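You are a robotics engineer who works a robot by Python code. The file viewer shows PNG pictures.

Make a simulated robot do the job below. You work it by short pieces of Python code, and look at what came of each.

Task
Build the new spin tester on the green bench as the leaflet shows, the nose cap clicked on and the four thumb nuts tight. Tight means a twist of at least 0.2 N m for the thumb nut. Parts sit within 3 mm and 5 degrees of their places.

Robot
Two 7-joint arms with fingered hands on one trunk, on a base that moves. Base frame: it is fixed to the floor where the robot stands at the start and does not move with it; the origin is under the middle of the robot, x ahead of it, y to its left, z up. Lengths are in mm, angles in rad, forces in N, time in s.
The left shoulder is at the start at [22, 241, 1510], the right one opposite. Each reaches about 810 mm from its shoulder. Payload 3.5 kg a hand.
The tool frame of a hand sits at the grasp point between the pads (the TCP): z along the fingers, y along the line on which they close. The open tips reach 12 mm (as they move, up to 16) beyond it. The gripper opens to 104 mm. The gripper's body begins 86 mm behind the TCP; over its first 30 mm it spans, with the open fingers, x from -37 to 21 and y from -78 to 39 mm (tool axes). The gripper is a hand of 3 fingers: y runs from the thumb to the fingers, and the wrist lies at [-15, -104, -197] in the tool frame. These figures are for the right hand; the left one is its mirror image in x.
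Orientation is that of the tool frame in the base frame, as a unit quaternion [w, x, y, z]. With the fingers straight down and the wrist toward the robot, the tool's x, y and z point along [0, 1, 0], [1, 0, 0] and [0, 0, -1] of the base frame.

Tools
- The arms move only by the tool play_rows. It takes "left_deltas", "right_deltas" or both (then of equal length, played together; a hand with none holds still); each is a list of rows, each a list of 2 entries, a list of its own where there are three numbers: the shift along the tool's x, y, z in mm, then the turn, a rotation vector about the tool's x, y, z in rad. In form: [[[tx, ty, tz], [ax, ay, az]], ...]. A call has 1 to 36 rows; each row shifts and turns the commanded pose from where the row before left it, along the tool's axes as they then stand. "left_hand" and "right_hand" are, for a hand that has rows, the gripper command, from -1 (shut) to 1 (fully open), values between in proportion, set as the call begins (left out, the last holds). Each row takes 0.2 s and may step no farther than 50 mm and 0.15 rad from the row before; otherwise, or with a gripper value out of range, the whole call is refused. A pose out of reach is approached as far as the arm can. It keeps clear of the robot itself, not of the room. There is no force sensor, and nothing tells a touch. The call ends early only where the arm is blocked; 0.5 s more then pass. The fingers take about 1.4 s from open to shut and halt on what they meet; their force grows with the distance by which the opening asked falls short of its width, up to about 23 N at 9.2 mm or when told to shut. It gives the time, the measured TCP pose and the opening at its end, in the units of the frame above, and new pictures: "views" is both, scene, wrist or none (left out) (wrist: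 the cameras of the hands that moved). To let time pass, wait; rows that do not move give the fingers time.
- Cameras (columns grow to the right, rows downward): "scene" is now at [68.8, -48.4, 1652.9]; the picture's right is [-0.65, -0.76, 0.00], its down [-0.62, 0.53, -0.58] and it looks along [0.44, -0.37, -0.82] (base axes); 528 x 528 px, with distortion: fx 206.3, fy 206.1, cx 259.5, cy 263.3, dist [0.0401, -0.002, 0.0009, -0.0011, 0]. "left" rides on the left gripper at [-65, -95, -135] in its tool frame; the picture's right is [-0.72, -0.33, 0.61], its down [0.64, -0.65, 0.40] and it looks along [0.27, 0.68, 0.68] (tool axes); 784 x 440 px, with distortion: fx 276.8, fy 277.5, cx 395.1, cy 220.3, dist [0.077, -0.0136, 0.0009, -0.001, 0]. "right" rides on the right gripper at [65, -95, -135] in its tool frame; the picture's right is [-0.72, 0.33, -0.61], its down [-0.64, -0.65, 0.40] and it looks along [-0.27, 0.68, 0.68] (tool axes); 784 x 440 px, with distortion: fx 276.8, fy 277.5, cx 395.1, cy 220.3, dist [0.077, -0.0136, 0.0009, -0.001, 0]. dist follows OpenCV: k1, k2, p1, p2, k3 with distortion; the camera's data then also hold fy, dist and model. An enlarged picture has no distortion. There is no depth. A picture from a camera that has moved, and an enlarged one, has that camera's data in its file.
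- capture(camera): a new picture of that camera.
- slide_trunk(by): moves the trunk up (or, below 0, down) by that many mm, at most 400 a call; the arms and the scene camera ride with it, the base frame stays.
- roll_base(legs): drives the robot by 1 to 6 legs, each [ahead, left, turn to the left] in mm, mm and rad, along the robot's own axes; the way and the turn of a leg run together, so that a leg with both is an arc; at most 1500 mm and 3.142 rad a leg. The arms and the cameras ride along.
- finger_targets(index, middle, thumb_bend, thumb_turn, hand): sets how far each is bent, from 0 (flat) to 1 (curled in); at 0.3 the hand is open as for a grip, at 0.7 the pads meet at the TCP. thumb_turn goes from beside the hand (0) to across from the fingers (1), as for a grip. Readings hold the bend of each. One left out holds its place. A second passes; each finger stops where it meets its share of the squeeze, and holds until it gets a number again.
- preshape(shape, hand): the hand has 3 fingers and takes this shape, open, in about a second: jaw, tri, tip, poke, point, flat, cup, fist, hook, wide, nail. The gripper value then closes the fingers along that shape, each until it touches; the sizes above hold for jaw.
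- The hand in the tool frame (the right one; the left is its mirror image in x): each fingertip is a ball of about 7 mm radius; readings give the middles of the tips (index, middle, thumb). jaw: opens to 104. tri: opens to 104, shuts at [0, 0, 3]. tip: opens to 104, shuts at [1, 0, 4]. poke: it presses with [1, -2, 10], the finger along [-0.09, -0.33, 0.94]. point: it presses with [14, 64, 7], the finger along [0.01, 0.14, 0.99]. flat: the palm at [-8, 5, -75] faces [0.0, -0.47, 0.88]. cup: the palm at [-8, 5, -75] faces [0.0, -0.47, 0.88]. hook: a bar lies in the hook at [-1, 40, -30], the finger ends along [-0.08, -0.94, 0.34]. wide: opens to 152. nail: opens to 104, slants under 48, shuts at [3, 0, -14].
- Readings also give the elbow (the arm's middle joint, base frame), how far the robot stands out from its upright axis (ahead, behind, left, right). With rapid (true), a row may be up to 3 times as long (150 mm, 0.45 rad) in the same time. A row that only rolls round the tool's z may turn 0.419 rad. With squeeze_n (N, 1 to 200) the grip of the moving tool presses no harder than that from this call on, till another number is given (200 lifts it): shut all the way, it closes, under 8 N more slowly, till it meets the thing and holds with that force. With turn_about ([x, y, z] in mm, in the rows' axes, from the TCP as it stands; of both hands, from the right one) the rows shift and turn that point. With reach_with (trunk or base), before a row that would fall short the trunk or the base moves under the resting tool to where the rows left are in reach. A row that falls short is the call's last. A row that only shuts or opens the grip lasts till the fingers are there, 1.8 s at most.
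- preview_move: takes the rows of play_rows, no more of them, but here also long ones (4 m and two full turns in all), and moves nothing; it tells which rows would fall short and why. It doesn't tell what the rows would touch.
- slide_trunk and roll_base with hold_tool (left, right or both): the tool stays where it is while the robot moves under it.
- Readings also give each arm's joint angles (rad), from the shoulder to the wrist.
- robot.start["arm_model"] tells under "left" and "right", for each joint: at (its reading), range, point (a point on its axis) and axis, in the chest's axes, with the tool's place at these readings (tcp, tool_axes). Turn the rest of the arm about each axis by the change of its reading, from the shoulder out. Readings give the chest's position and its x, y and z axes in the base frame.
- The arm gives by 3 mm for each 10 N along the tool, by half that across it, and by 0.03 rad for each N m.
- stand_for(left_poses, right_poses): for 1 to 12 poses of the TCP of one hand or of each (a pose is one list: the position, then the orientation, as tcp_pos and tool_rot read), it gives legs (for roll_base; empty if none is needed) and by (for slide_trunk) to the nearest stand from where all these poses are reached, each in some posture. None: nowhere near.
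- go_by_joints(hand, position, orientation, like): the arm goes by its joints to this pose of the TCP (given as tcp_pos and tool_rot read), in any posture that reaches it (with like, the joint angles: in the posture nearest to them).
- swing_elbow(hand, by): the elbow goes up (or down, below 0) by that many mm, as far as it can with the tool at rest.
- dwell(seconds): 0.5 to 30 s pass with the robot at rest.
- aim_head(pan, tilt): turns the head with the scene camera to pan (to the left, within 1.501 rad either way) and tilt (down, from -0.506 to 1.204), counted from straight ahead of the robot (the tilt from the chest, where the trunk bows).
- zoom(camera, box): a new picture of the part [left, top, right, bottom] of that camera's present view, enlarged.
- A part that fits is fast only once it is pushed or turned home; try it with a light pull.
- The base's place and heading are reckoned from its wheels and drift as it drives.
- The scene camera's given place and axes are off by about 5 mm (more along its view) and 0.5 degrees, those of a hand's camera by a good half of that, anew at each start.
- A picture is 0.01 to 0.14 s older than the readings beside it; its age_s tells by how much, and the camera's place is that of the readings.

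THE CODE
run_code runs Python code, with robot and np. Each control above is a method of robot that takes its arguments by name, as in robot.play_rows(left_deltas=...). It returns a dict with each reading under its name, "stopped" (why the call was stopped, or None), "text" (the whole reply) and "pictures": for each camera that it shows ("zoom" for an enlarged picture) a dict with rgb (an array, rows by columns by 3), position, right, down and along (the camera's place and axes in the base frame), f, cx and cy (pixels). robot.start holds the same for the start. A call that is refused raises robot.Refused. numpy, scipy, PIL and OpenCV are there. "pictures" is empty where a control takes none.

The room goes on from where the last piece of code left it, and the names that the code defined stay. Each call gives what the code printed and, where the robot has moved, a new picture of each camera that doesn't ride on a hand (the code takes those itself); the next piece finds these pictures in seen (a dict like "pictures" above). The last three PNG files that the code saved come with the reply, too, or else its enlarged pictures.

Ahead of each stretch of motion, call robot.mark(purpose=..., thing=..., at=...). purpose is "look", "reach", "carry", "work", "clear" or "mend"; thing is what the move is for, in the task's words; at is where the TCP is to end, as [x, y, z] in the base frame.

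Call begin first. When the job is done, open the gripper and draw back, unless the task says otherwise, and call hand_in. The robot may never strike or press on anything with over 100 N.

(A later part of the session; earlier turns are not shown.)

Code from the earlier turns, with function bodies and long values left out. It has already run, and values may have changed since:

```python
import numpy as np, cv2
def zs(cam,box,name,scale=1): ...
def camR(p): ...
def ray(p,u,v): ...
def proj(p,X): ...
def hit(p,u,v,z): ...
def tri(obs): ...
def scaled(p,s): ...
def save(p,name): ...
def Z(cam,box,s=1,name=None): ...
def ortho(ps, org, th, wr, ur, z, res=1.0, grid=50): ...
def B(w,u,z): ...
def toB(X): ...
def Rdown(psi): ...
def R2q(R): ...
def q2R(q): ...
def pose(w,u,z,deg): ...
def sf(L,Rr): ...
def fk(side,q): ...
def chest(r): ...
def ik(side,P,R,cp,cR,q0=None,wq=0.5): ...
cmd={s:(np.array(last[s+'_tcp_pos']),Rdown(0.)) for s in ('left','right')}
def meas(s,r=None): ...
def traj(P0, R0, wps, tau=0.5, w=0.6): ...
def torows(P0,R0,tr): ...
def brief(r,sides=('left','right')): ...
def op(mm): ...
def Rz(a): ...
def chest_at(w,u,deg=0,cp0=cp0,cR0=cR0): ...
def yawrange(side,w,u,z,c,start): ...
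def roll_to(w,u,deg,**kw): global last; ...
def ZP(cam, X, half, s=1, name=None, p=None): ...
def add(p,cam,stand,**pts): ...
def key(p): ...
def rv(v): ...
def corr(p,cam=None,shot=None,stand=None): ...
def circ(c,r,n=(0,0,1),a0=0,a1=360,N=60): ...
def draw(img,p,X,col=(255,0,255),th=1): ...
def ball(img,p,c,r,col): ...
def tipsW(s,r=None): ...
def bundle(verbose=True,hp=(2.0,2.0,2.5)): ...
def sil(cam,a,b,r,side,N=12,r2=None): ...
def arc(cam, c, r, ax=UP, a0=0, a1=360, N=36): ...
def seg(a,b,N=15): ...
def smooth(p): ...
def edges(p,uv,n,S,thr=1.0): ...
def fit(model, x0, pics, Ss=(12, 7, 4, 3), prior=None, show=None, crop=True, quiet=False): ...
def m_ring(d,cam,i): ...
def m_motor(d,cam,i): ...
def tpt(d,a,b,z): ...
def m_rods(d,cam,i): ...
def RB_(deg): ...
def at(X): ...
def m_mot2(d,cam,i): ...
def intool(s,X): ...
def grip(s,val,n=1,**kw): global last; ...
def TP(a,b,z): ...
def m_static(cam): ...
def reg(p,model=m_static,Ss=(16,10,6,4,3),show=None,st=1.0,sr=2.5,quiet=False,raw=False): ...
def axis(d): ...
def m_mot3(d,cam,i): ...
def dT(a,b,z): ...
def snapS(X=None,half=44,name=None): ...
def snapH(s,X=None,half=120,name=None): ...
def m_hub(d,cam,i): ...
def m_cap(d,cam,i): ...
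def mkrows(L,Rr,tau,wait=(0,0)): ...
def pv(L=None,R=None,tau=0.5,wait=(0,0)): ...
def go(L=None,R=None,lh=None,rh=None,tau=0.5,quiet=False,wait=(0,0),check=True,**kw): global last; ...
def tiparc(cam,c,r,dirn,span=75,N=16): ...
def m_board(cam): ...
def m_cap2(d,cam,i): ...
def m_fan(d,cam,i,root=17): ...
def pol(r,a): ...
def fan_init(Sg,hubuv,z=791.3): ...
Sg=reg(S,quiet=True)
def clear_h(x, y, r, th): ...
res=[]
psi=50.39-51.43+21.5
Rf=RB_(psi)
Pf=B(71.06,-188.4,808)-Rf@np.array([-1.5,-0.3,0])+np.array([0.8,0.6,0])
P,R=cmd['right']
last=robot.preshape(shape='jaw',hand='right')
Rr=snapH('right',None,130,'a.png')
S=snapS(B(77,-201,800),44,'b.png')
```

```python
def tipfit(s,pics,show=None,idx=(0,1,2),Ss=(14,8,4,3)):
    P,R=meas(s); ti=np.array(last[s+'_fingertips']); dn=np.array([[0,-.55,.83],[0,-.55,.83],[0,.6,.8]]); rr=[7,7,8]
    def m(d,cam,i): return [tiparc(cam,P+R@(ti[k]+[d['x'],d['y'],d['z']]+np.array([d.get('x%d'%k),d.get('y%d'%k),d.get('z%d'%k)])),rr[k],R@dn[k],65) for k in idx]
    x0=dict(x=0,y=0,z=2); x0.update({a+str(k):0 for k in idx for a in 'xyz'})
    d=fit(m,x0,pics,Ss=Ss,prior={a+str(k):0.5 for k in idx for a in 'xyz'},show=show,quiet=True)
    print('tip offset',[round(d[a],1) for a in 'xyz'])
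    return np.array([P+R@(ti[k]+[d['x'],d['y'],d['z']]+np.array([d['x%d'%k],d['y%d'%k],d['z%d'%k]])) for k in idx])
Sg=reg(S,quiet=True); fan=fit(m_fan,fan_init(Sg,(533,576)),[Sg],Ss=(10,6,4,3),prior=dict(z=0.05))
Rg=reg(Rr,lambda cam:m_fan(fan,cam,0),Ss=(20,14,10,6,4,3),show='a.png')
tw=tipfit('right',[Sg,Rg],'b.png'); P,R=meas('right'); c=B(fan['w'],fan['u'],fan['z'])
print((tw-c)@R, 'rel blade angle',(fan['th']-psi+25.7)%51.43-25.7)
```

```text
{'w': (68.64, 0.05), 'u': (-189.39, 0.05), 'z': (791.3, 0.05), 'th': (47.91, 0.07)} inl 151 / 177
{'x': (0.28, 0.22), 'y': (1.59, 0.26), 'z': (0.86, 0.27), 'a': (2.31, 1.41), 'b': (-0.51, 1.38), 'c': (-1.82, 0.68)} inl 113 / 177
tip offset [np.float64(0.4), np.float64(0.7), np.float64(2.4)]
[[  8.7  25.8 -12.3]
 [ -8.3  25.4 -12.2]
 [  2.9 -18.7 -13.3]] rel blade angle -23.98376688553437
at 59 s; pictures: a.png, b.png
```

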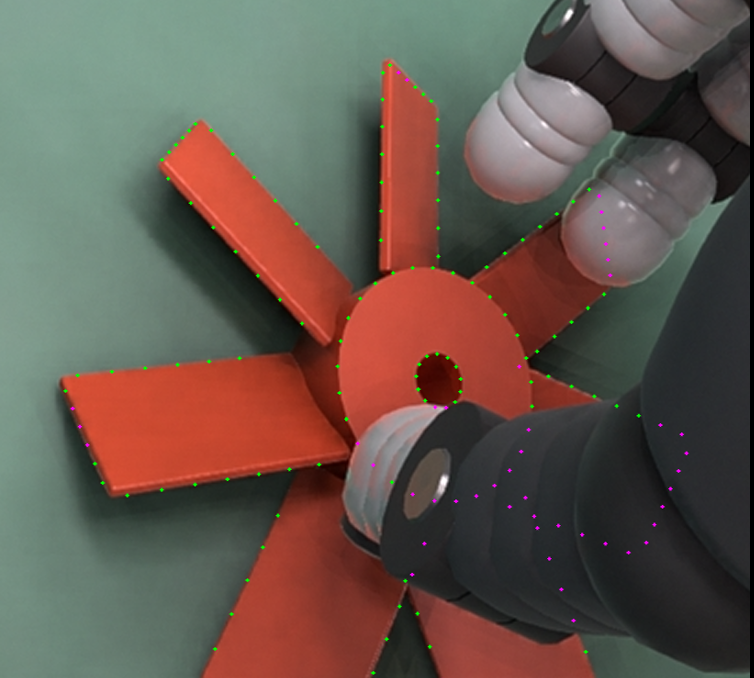

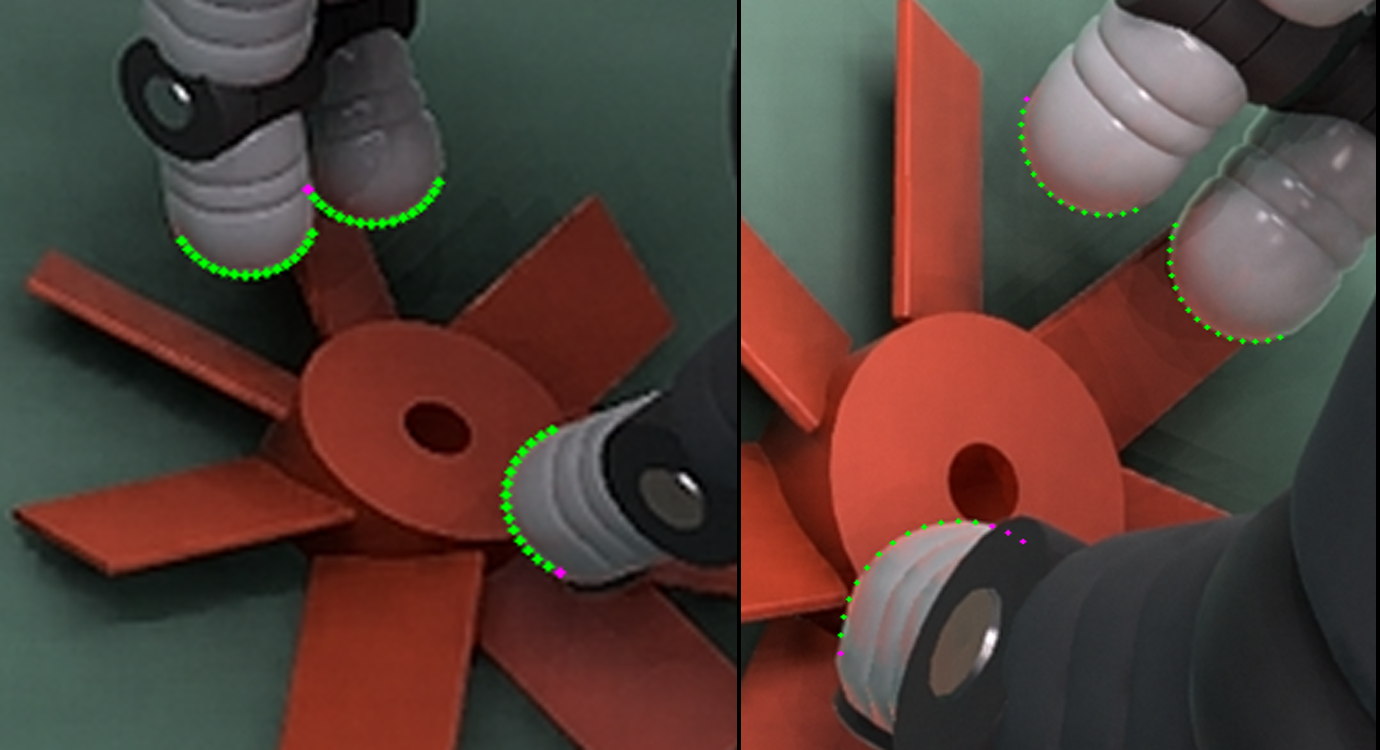

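```python
P,R=cmd['right']; psi-=3.5; R2_=RB_(psi)
go(None,[(P+R@np.array([-1.3,-4.7,3]),R2_,20),(P+R@np.array([-1.3,-4.7,12.0]),R2_,18)],tau=0.3,check=False)
print(last['right_fingertips'])
Rr=snapH('right',None,130,'a.png'); S=snapS(B(77,-201,800),44,'b.png')
def fancheck(show='c.png'):
    global fan,Sg,Rg
    Sg=reg(S,quiet=True); fan=fit(m_fan,fan,[Sg],Ss=(10,6,4,3),prior=dict(z=0.05))
    Rg=reg(Rr,lambda cam:m_fan(fan,cam,0),Ss=(20,14,10,6,4,3))
    tw=tipfit('right',[Sg,Rg],show); P,R=meas('right'); c=B(fan['w'],fan['u'],fan['z']); t=(tw-c)@R
    print(t,'radii',np.hypot(t[:,0],t[:,1]),'rel blade angle',(fan['th']-psi+25.7)%51.43-25.7)
fancheck()
```

```text
right P [ 496.3 -890.5  798.1] B [  66.8 -189.4  798.1] err [-0.8 -0.2  2.1] rot mrad [ 0.   0.  -3.5] w 28.9 q [0.61, 0.56, -0.42, 1.38, 0.83, -1.04, -0.26]
t 60.0 stopped None [] chest [147.8, -405.9, 1211.8]
[[6.2, 21.2, 4.0], [-11.6, 20.9, 3.3], [-0.6, -23.4, 3.0]]
{'w': (68.89, 0.05), 'u': (-189.87, 0.05), 'z': (791.3, 0.05), 'th': (54.12, 0.07)} inl 149 / 177
{'x': (0.17, 0.21), 'y': (1.35, 0.24), 'z': (0.59, 0.25), 'a': (1.47, 1.42), 'b': (-1.48, 1.32), 'c': (-2.96, 0.77)} inl 105 / 177
tip offset [np.float64(-0.5), np.float64(1.6), np.float64(3.8)]
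[[  6.3  21.3   0.3]
 [-11.1  20.9   0.7]
 [  0.4 -24.2   0.2]] radii [22.2 23.6 24.2] rel blade angle -14.266638609127629
at 60 s; pictures: scene, a.png, b.png, c.png
```

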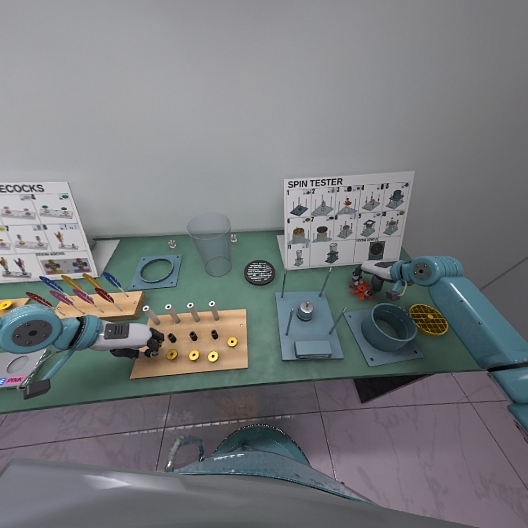

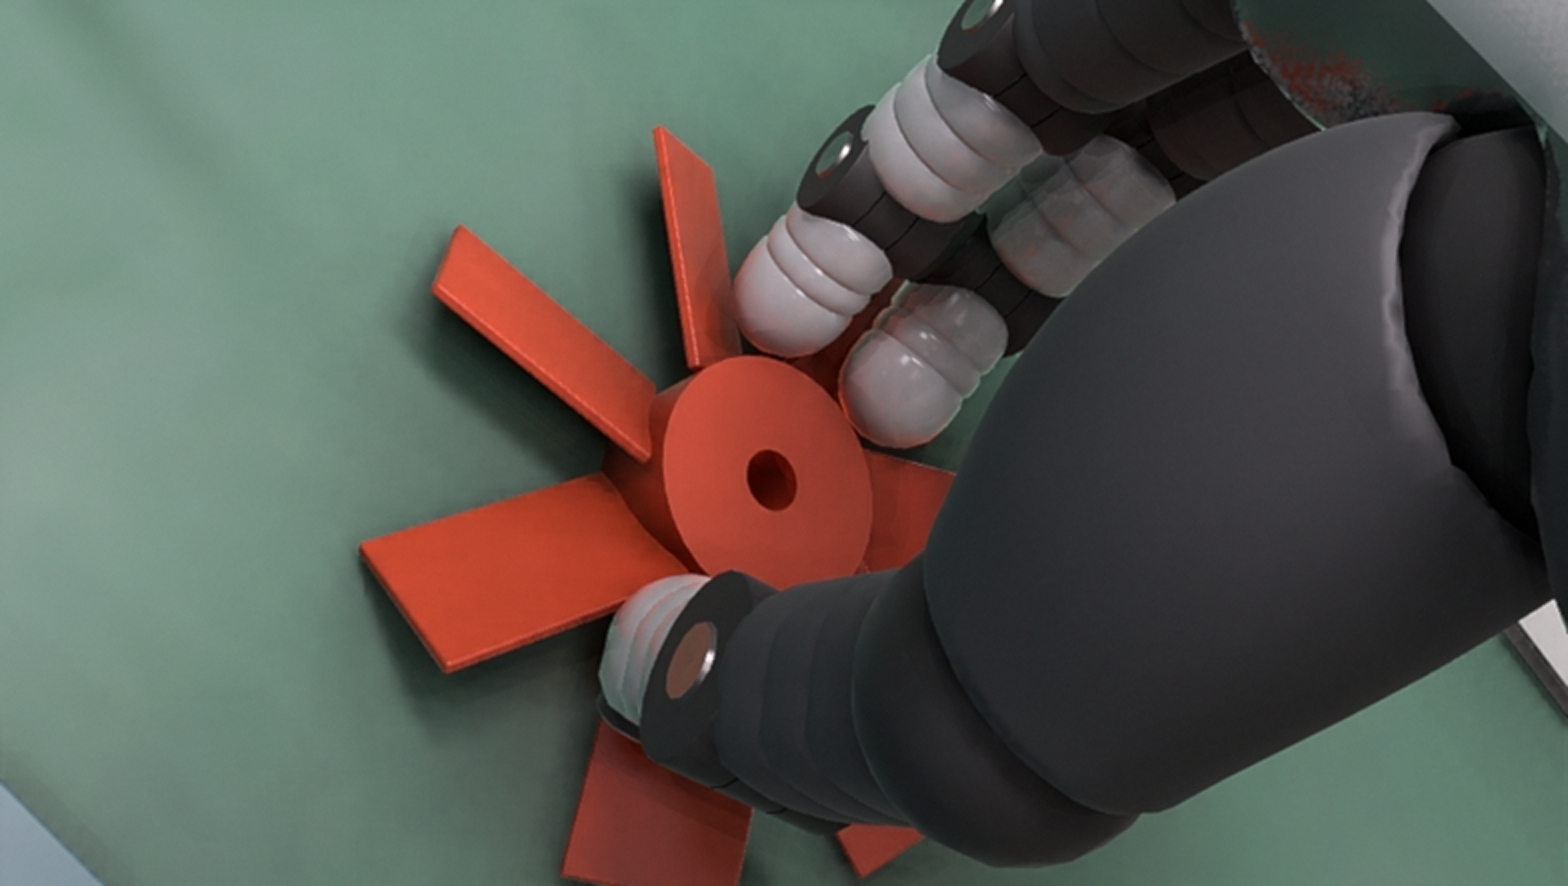

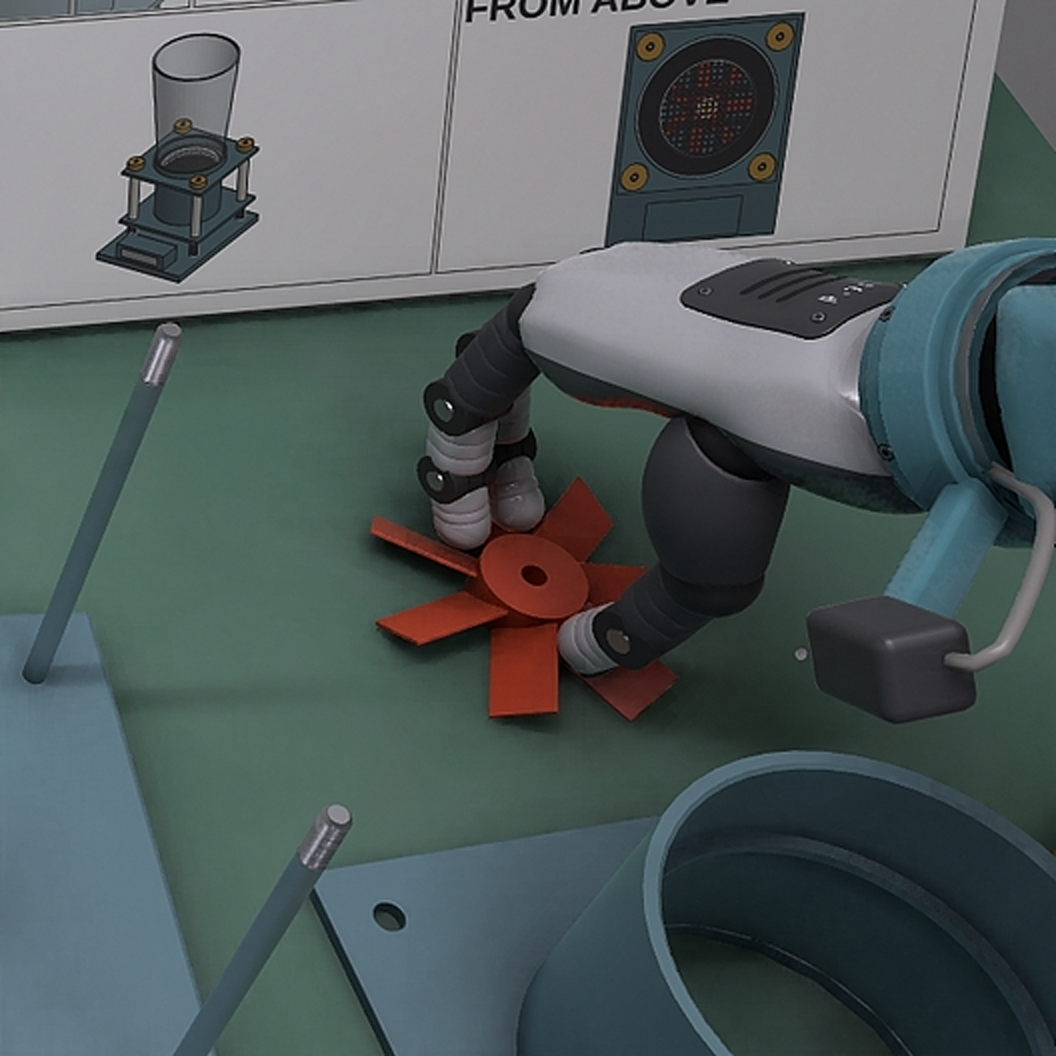

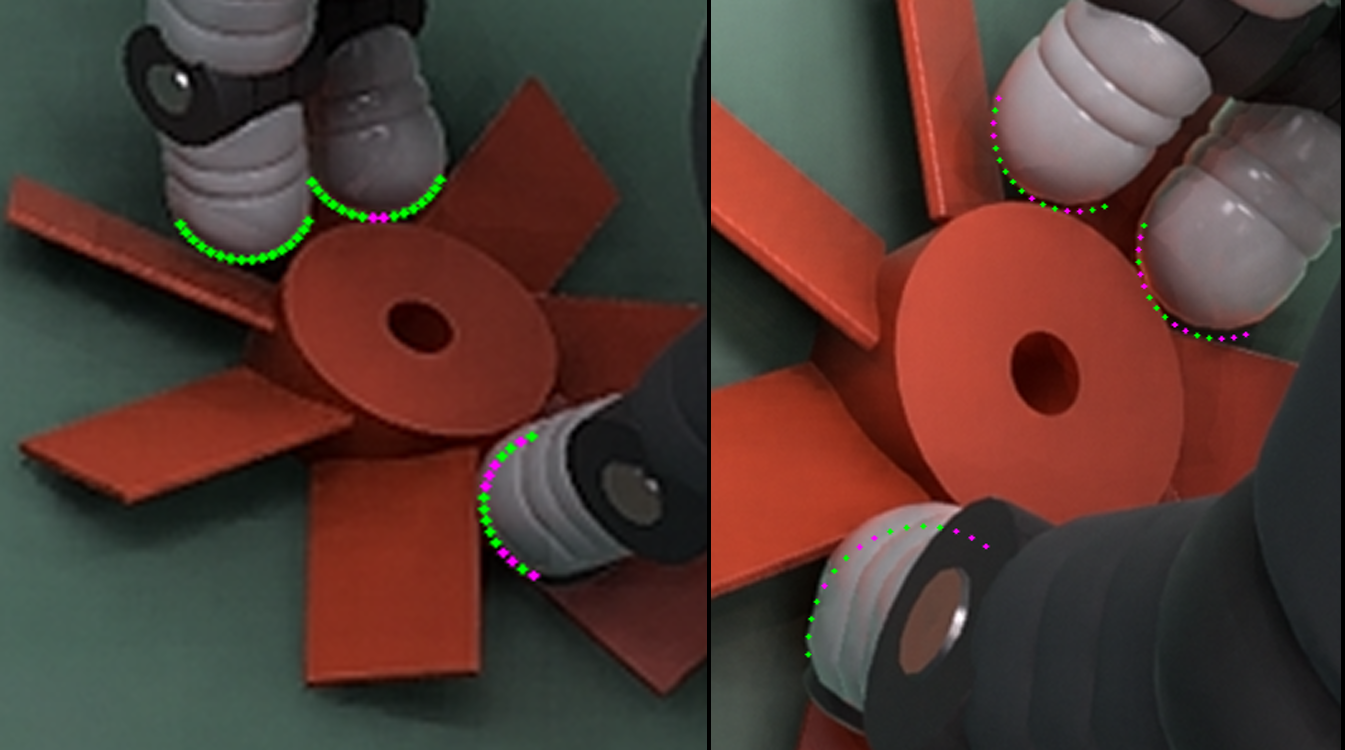

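```python
grip('right',-1,n=6,squeeze_n=12)
Rr=snapH('right',None,130,'a.png'); S=snapS(B(77,-201,800),44,'b.png')
def tipcircle(s):
    t=np.array(last[s+'_fingertips'])[:,:2]; A=2*(t[1:]-t[0]); b=(t[1:]**2).sum(1)-(t[0]**2).sum(); c=np.linalg.solve(A,b); return c,np.linalg.norm(t[0]-c)
print(tipcircle('right'),tipcircle('left')); brief(last)
```

```text
right width 21.3 tips [[6.2, 17.3, 4.1], [-10.8, 16.8, 4.7], [0.3, -18.2, 2.8]] bend [0.63, 0.62, 0.62, 1.0] t 61.5 None
(array([-1.8,  0.4]), np.float64(18.71032079670666)) (array([ 3. , -0.3]), np.float64(13.795892682715236))
left P [ 514.2 -250.   819.1] B [-94.7 430.7 819.1] err [ 1.6 -0.  -0.9] rot mrad [-0.  -2.  -3.1] w 8.1 q [0.25, 1.52, -0.85, 2.15, 1.6, -0.46, -0.79]
right P [ 495.7 -890.9  798.1] B [  66.3 -189.9  798.1] err [-1.4 -0.6  2.1] rot mrad [ 1.4  1.4 -3.5] w 21.3 q [0.61, 0.56, -0.42, 1.38, 0.83, -1.04, -0.26]
t 61.5 stopped None [] chest [147.7, -405.8, 1211.7]
at 62 s; pictures: scene, a.png, b.png
```

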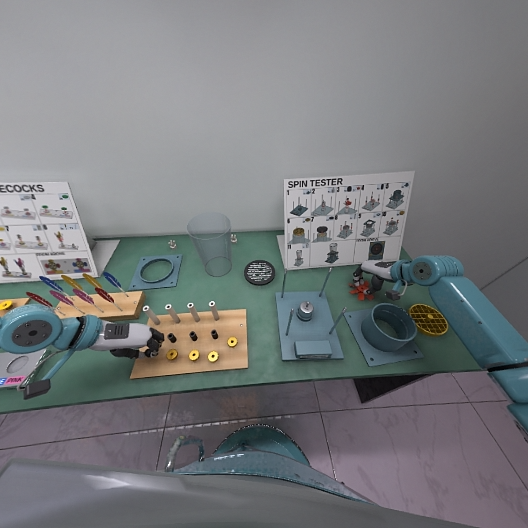

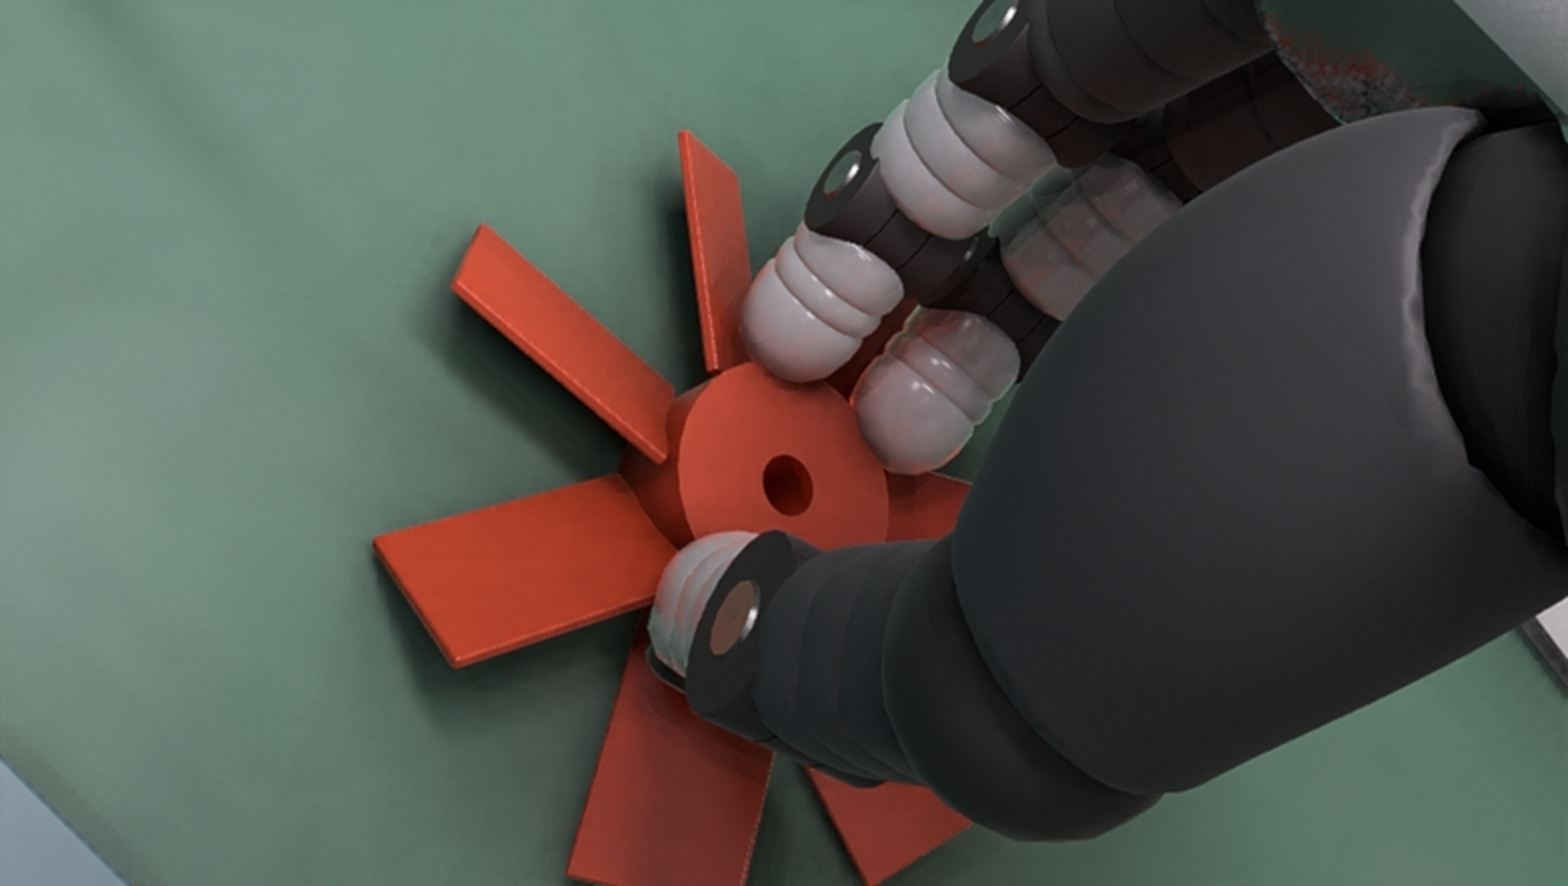

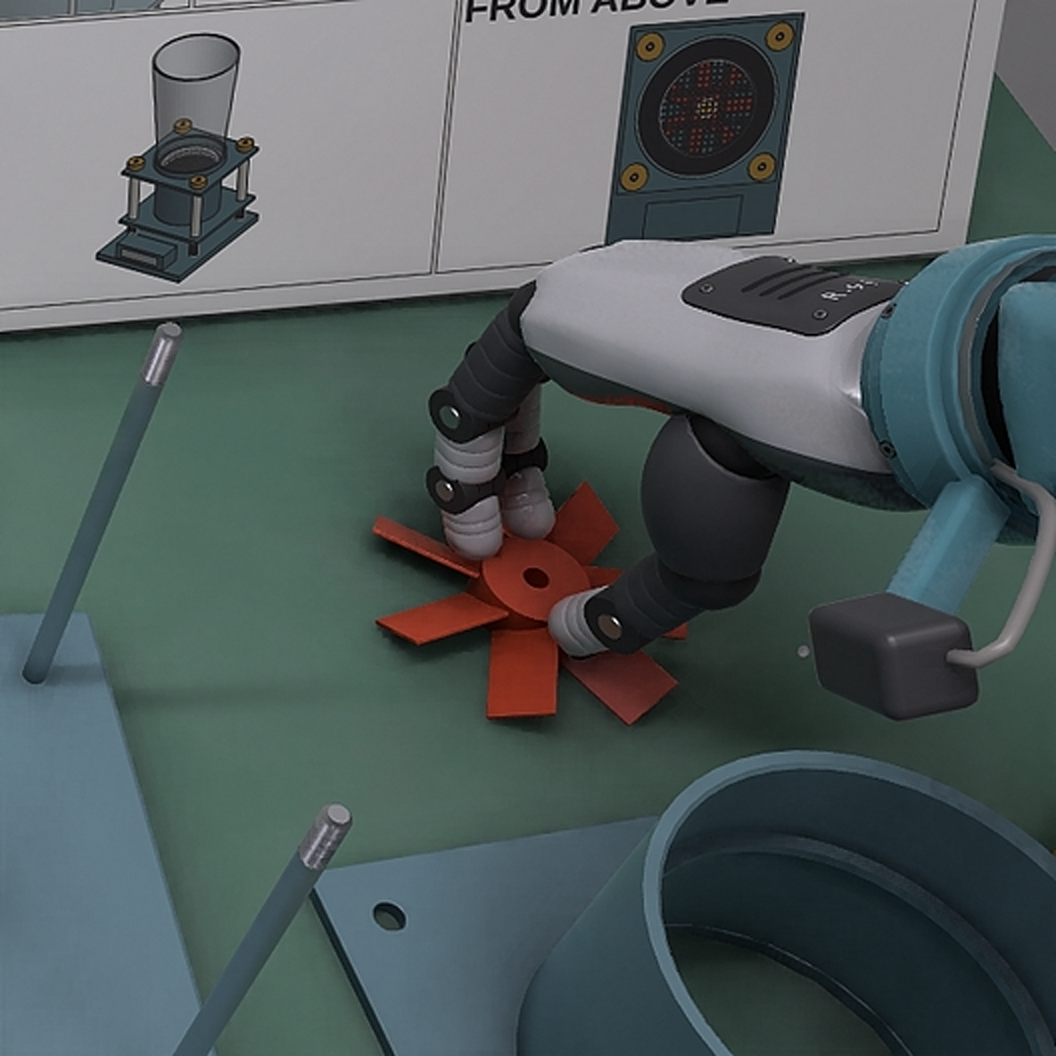

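```python
robot.mark(purpose='carry',thing='fan',at=at(TP(0,0,855)))
P,R=cmd['right']
go(None,[(P+[0,0,15],R,22)],tau=0.3,check=False)
print(last['right_fingertips'],tipcircle('right'))
Rr=snapH('right',None,130,'a.png'); S=snapS(B(77,-201,800),44,'b.png')
```

```text
right P [ 496.3 -890.6  810.4] B [  66.8 -189.5  810.4] err [-0.8 -0.3 -0.6] rot mrad [ 1.4  1.4 -3.5] w 5.8 q [0.62, 0.57, -0.41, 1.42, 0.83, -1.07, -0.24]
t 63.0 stopped None [] chest [148.0, -406.1, 1211.7]
[[5.9, 9.0, 4.2], [-11.3, 7.8, 4.7], [-0.1, -10.0, 3.4]] (array([-2.2,  1.1]), np.float64(11.302902561018335))
at 63 s; pictures: scene, a.png, b.png
```

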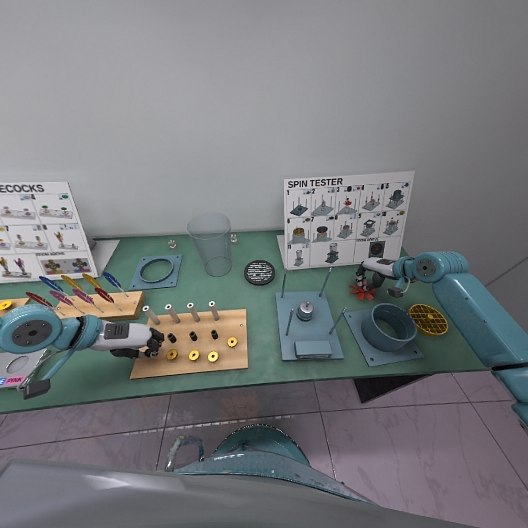

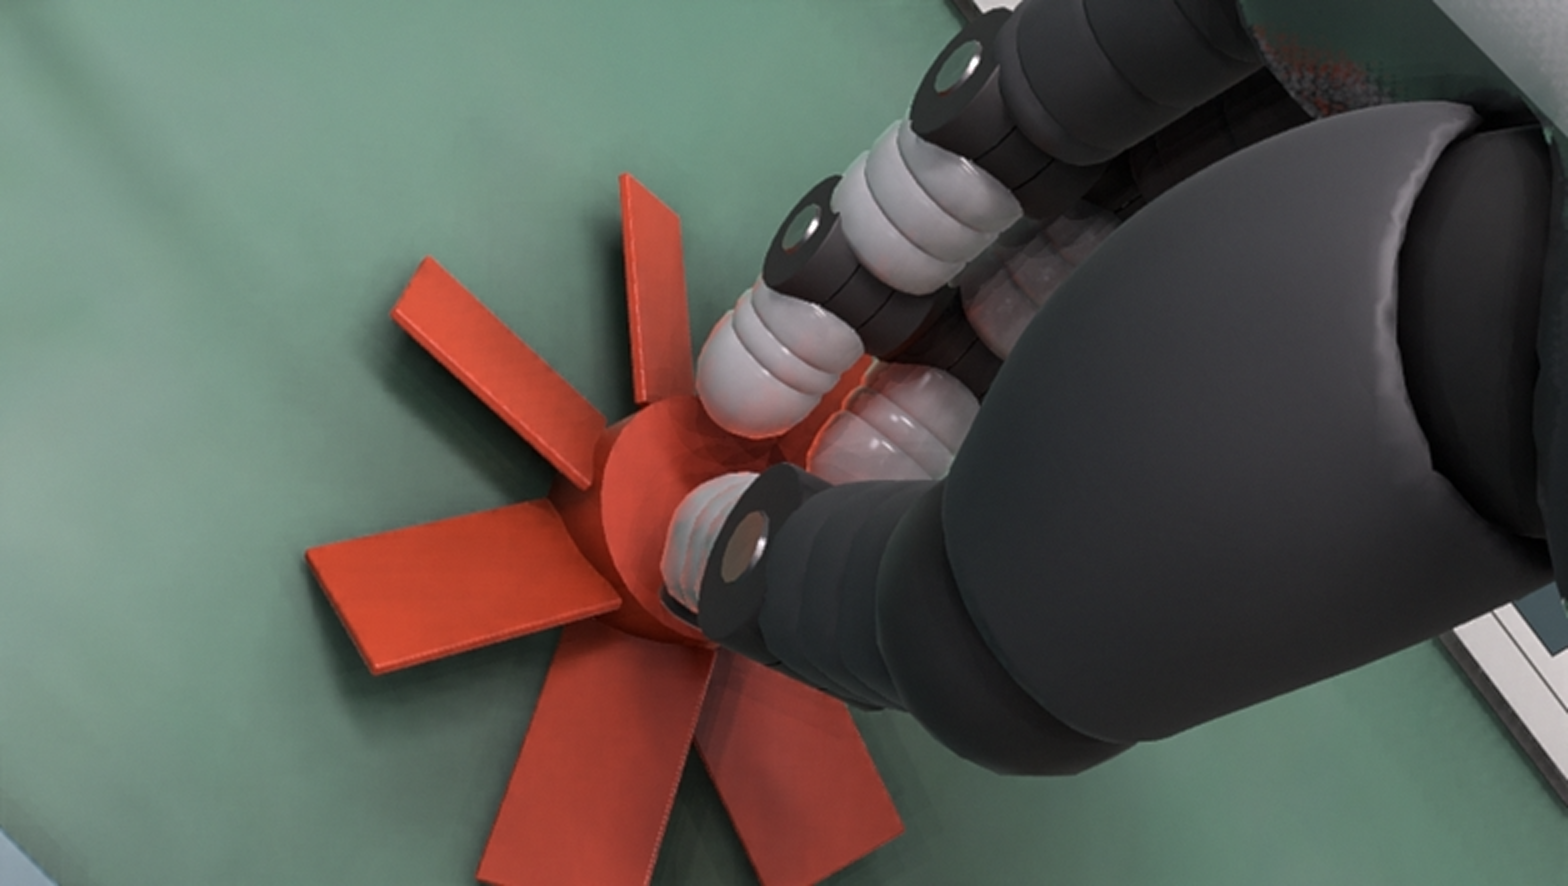

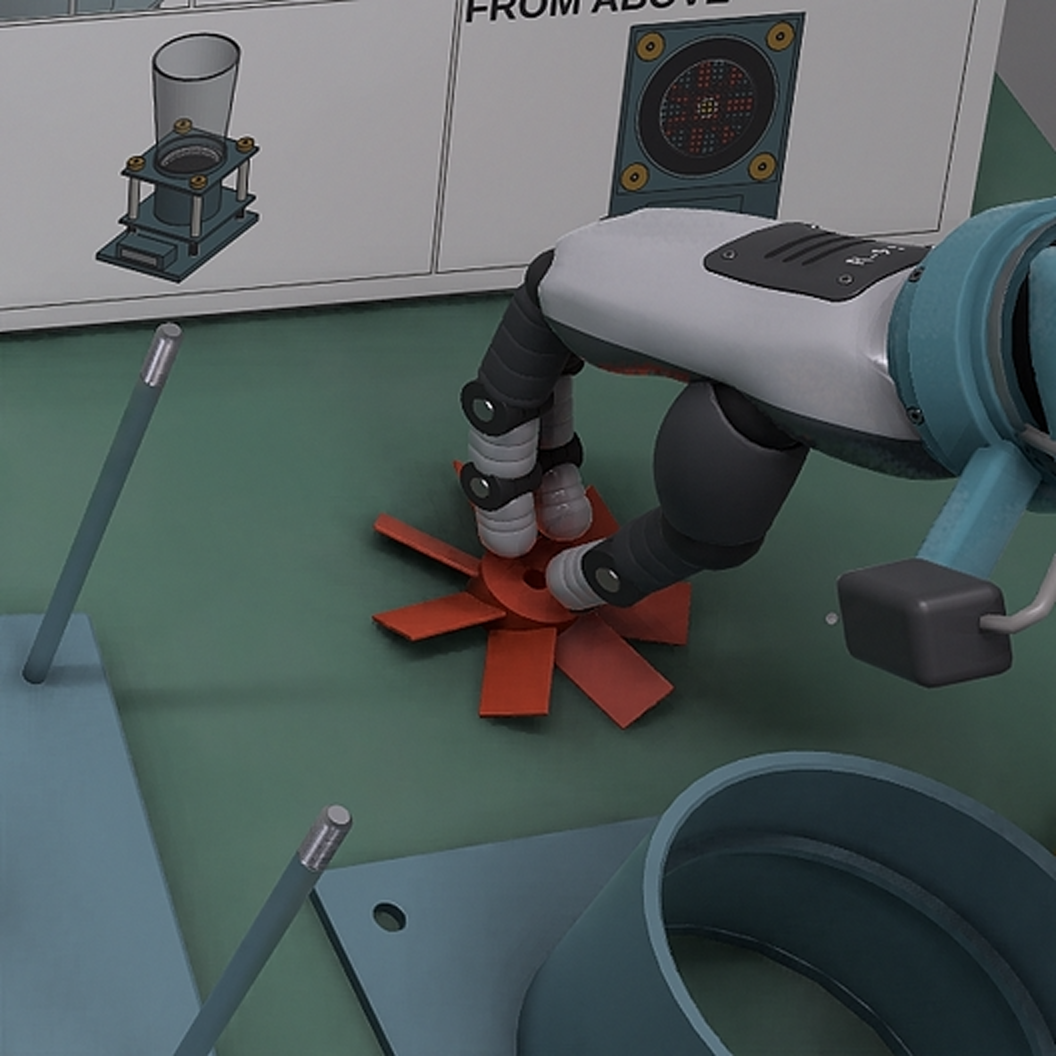

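```python
Sg=reg(S,quiet=True); fan=fit(m_fan,fan_init(Sg,(536,579)),[Sg],Ss=(10,6,4,3),prior=dict(z=0.05))
thI=fan['th'] if fan['th']>25 else fan['th']+51.43
psi=thI-3.4; Rf=RB_(psi)
Pf=B(fan['w'],fan['u'],805)+Rf@np.array([8.9-0.6,-0.2,0])+np.array([0.5,0.3,0])
robot.mark(purpose='mend',thing='fan',at=at(Pf-[0,0,12]))
last=robot.preshape(shape='tip',hand='right')
go(None,[(Pf+[0,0,4],Rf,30),(Pf,Rf,25)],rh=op(86.5),tau=0.3)
print(last['right_fingertips'])
Rr=snapH('right',None,230,'a.png'); S=snapS(B(77,-201,800),44,'b.png')
def cornercheck():
    global fan,Sg,Rg
    Sg=reg(S,quiet=True); fan=fit(m_fan,fan,[Sg],Ss=(10,6,4,3),prior=dict(z=0.05))
    Rg=reg(Rr,lambda cam:m_fan(fan,cam,0),Ss=(16,10,6,4,3))
    tw=tipfit('right',[Sg,Rg],'c.png',idx=(0,2)); P,R=meas('right')
    th=fan['th']+51.43*np.round((thI-fan['th'])/51.43)
    for t,a in zip(tw,(th+9.5,th+163.8)):
        c=B(*(np.array([fan['w'],fan['u']])+pol(42.5,a)),789.0); print('tip minus corner (tool axes)',(t-c)@R)
cornercheck()
```

```text
{'w': (67.75, 0.05), 'u': (-189.83, 0.05), 'z': (791.3, 0.05), 'th': (50.15, 0.07)} inl 142 / 177
7 rows: ['every row is in reach']
right P [ 491.3 -884.3  806.9] B [  60.2 -184.8  806.9] err [-1.9 -0.5  1.9] rot mrad [ 3.7  2.5 -5.3] w 87.2 q [0.76, 0.56, -0.47, 1.15, 1.22, -1.2, -0.94]
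t 66.5 stopped None [] chest [148.0, -406.1, 1211.7]
[[0.3, 49.4, 3.3], [-8.9, -4.7, -46.7], [-0.4, -50.6, 2.8]]
{'w': (67.72, 0.05), 'u': (-189.79, 0.05), 'z': (791.3, 0.05), 'th': (50.16, 0.07)} inl 166 / 177
{'x': (-0.19, 0.27), 'y': (0.21, 0.36), 'z': (0.26, 0.36), 'a': (0.39, 1.82), 'b': (0.86, 1.79), 'c': (-1.07, 1.15)} inl 123 / 177
tip offset [np.float64(-0.5), np.float64(2.2), np.float64(1.8)]
tip minus corner (tool axes) [ -1.2   9.2 -13.1]
tip minus corner (tool axes) [ -1.  -9. -13.]
at 67 s; pictures: scene, a.png, b.png, c.png
```

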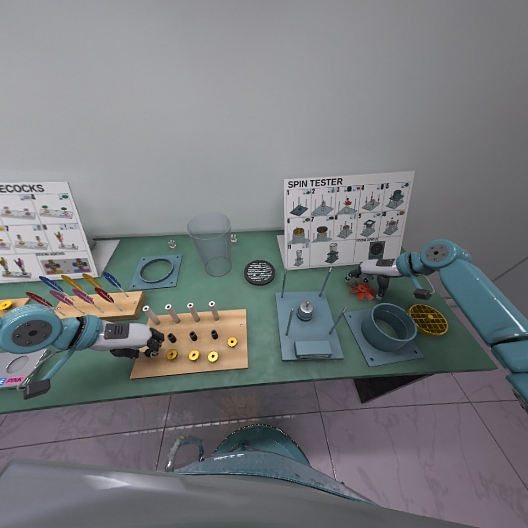

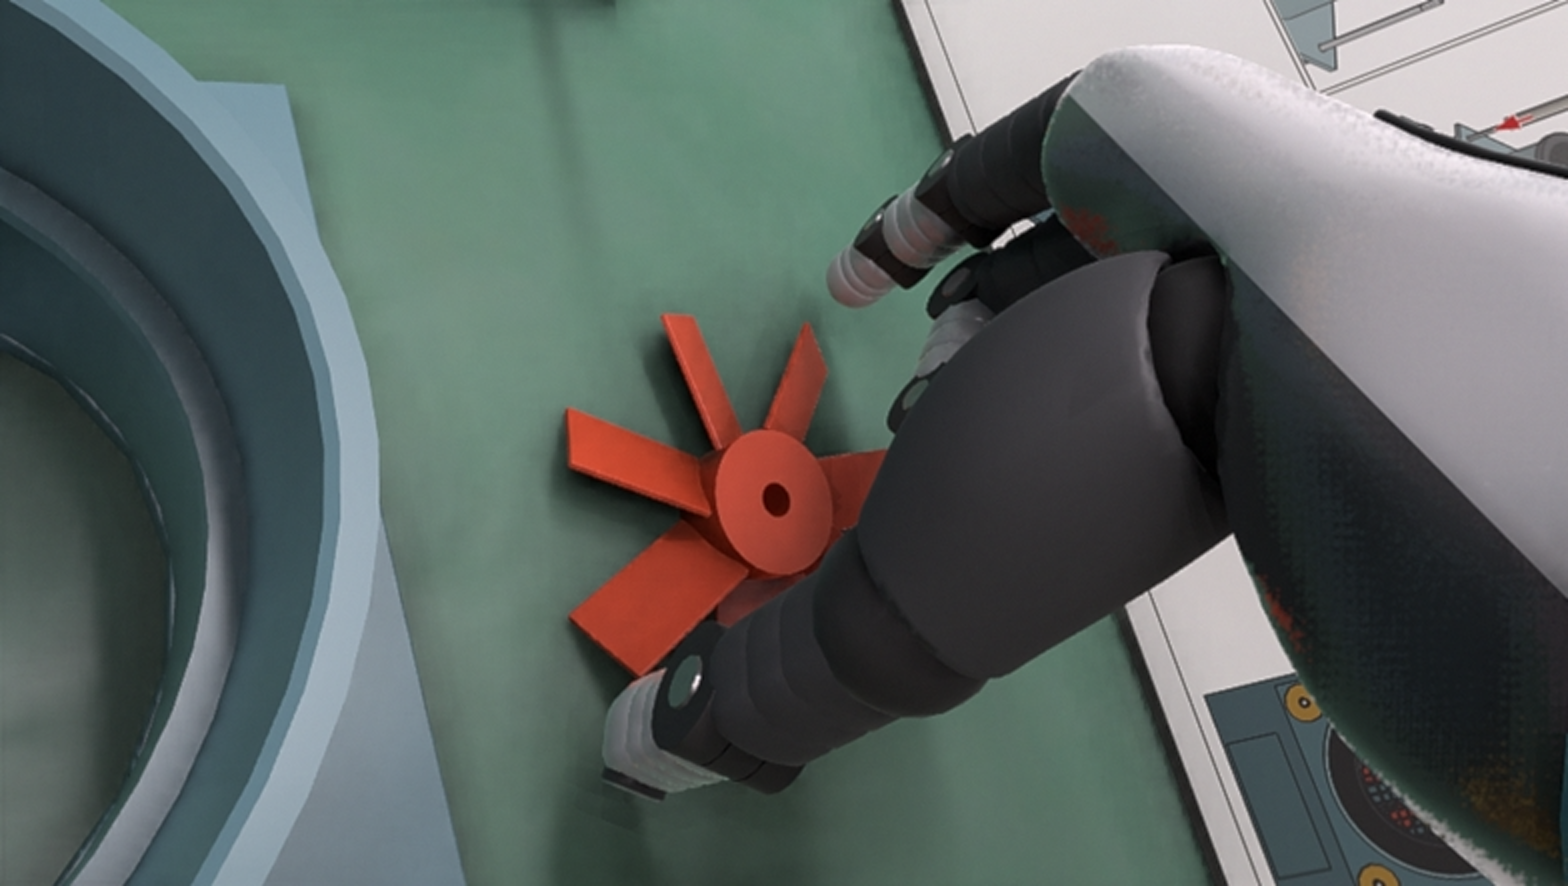

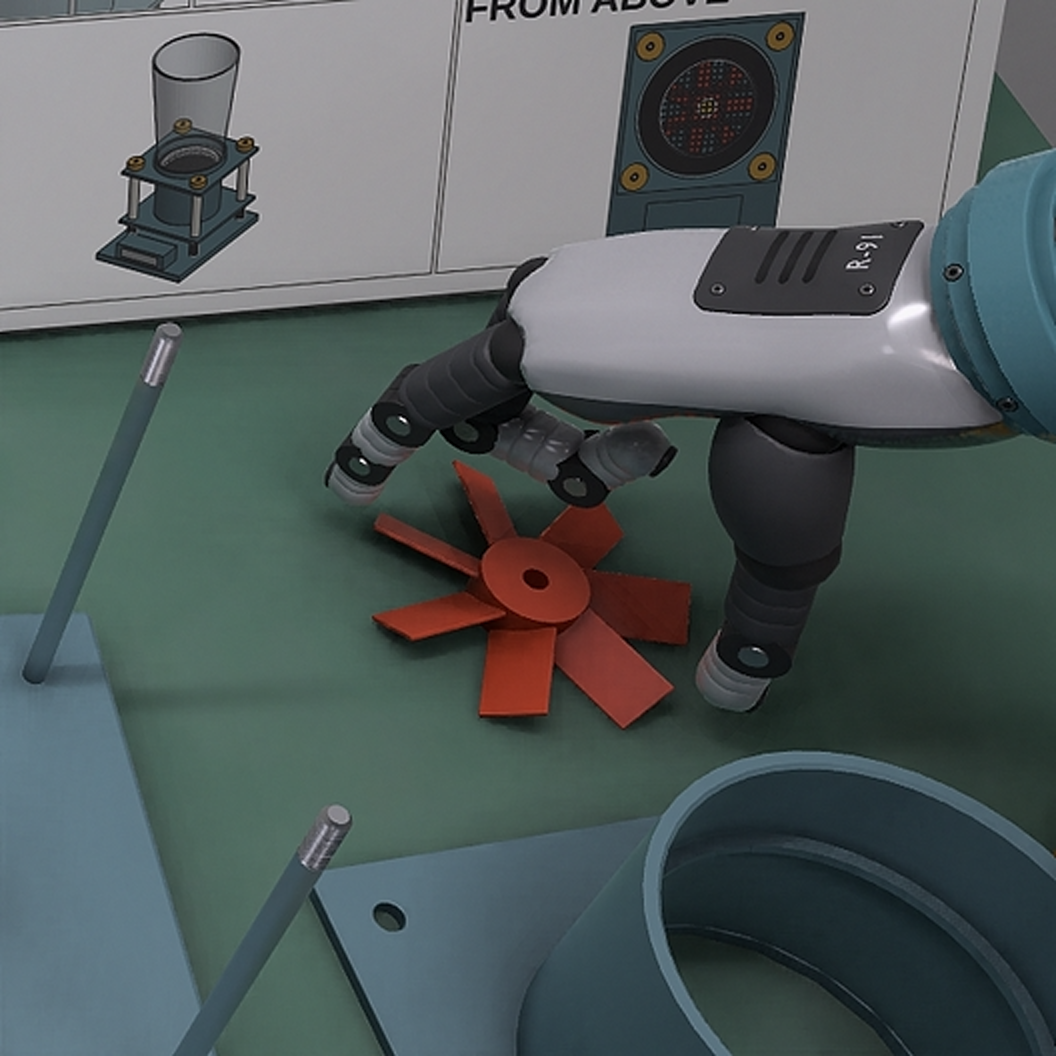

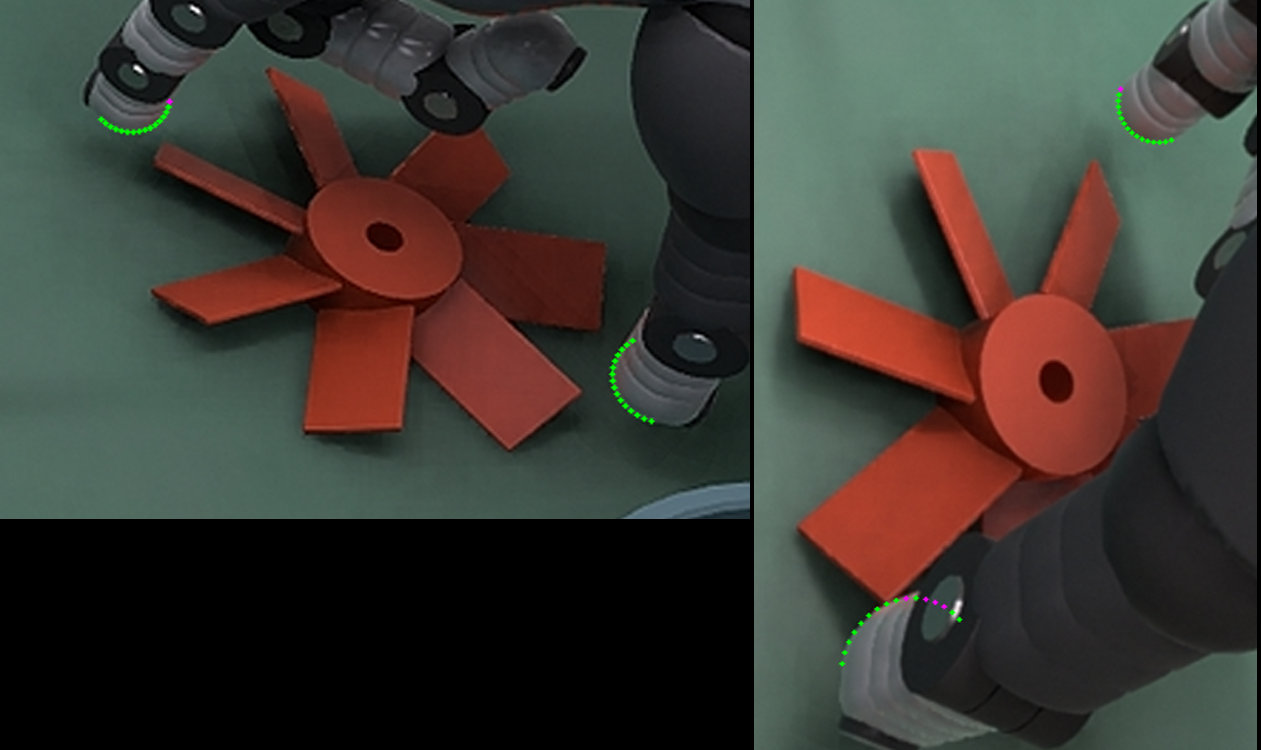

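```python
P,R=cmd['right']
go(None,[(P+R@np.array([0.5,-0.5,4]),R,25),(P+R@np.array([0.5,-0.5,15]),R,22)],tau=0.3,check=False)
print(last['right_fingertips'])
Rr=snapH('right',None,230,'a.png'); S=snapS(B(77,-201,800),44,'b.png')
cornercheck()
```

```text
right P [ 490.7 -883.2  790.5] B [  59.4 -183.9  790.5] err [-1.8  0.5  0.5] rot mrad [ 3.   5.2 -5.3] w 87.2 q [0.75, 0.55, -0.47, 1.11, 1.22, -1.17, -0.98]
t 67.8 stopped None [] chest [148.0, -406.1, 1211.7]
[[0.3, 49.4, 3.3], [-8.9, -4.7, -46.7], [-0.4, -50.6, 2.8]]
{'w': (67.72, 0.05), 'u': (-189.82, 0.05), 'z': (791.3, 0.05), 'th': (50.09, 0.07)} inl 157 / 177
{'x': (0.52, 0.24), 'y': (0.59, 0.36), 'z': (0.64, 0.35), 'a': (0.48, 1.89), 'b': (1.47, 1.78), 'c': (-0.64, 1.33)} inl 104 / 177
tip offset [np.float64(-0.3), np.float64(1.4), np.float64(1.4)]
tip minus corner (tool axes) [0.1 8.4 3.4]
tip minus corner (tool axes) [ 0.5 -9.6  2.6]
at 68 s; pictures: scene, a.png, b.png, c.png
```

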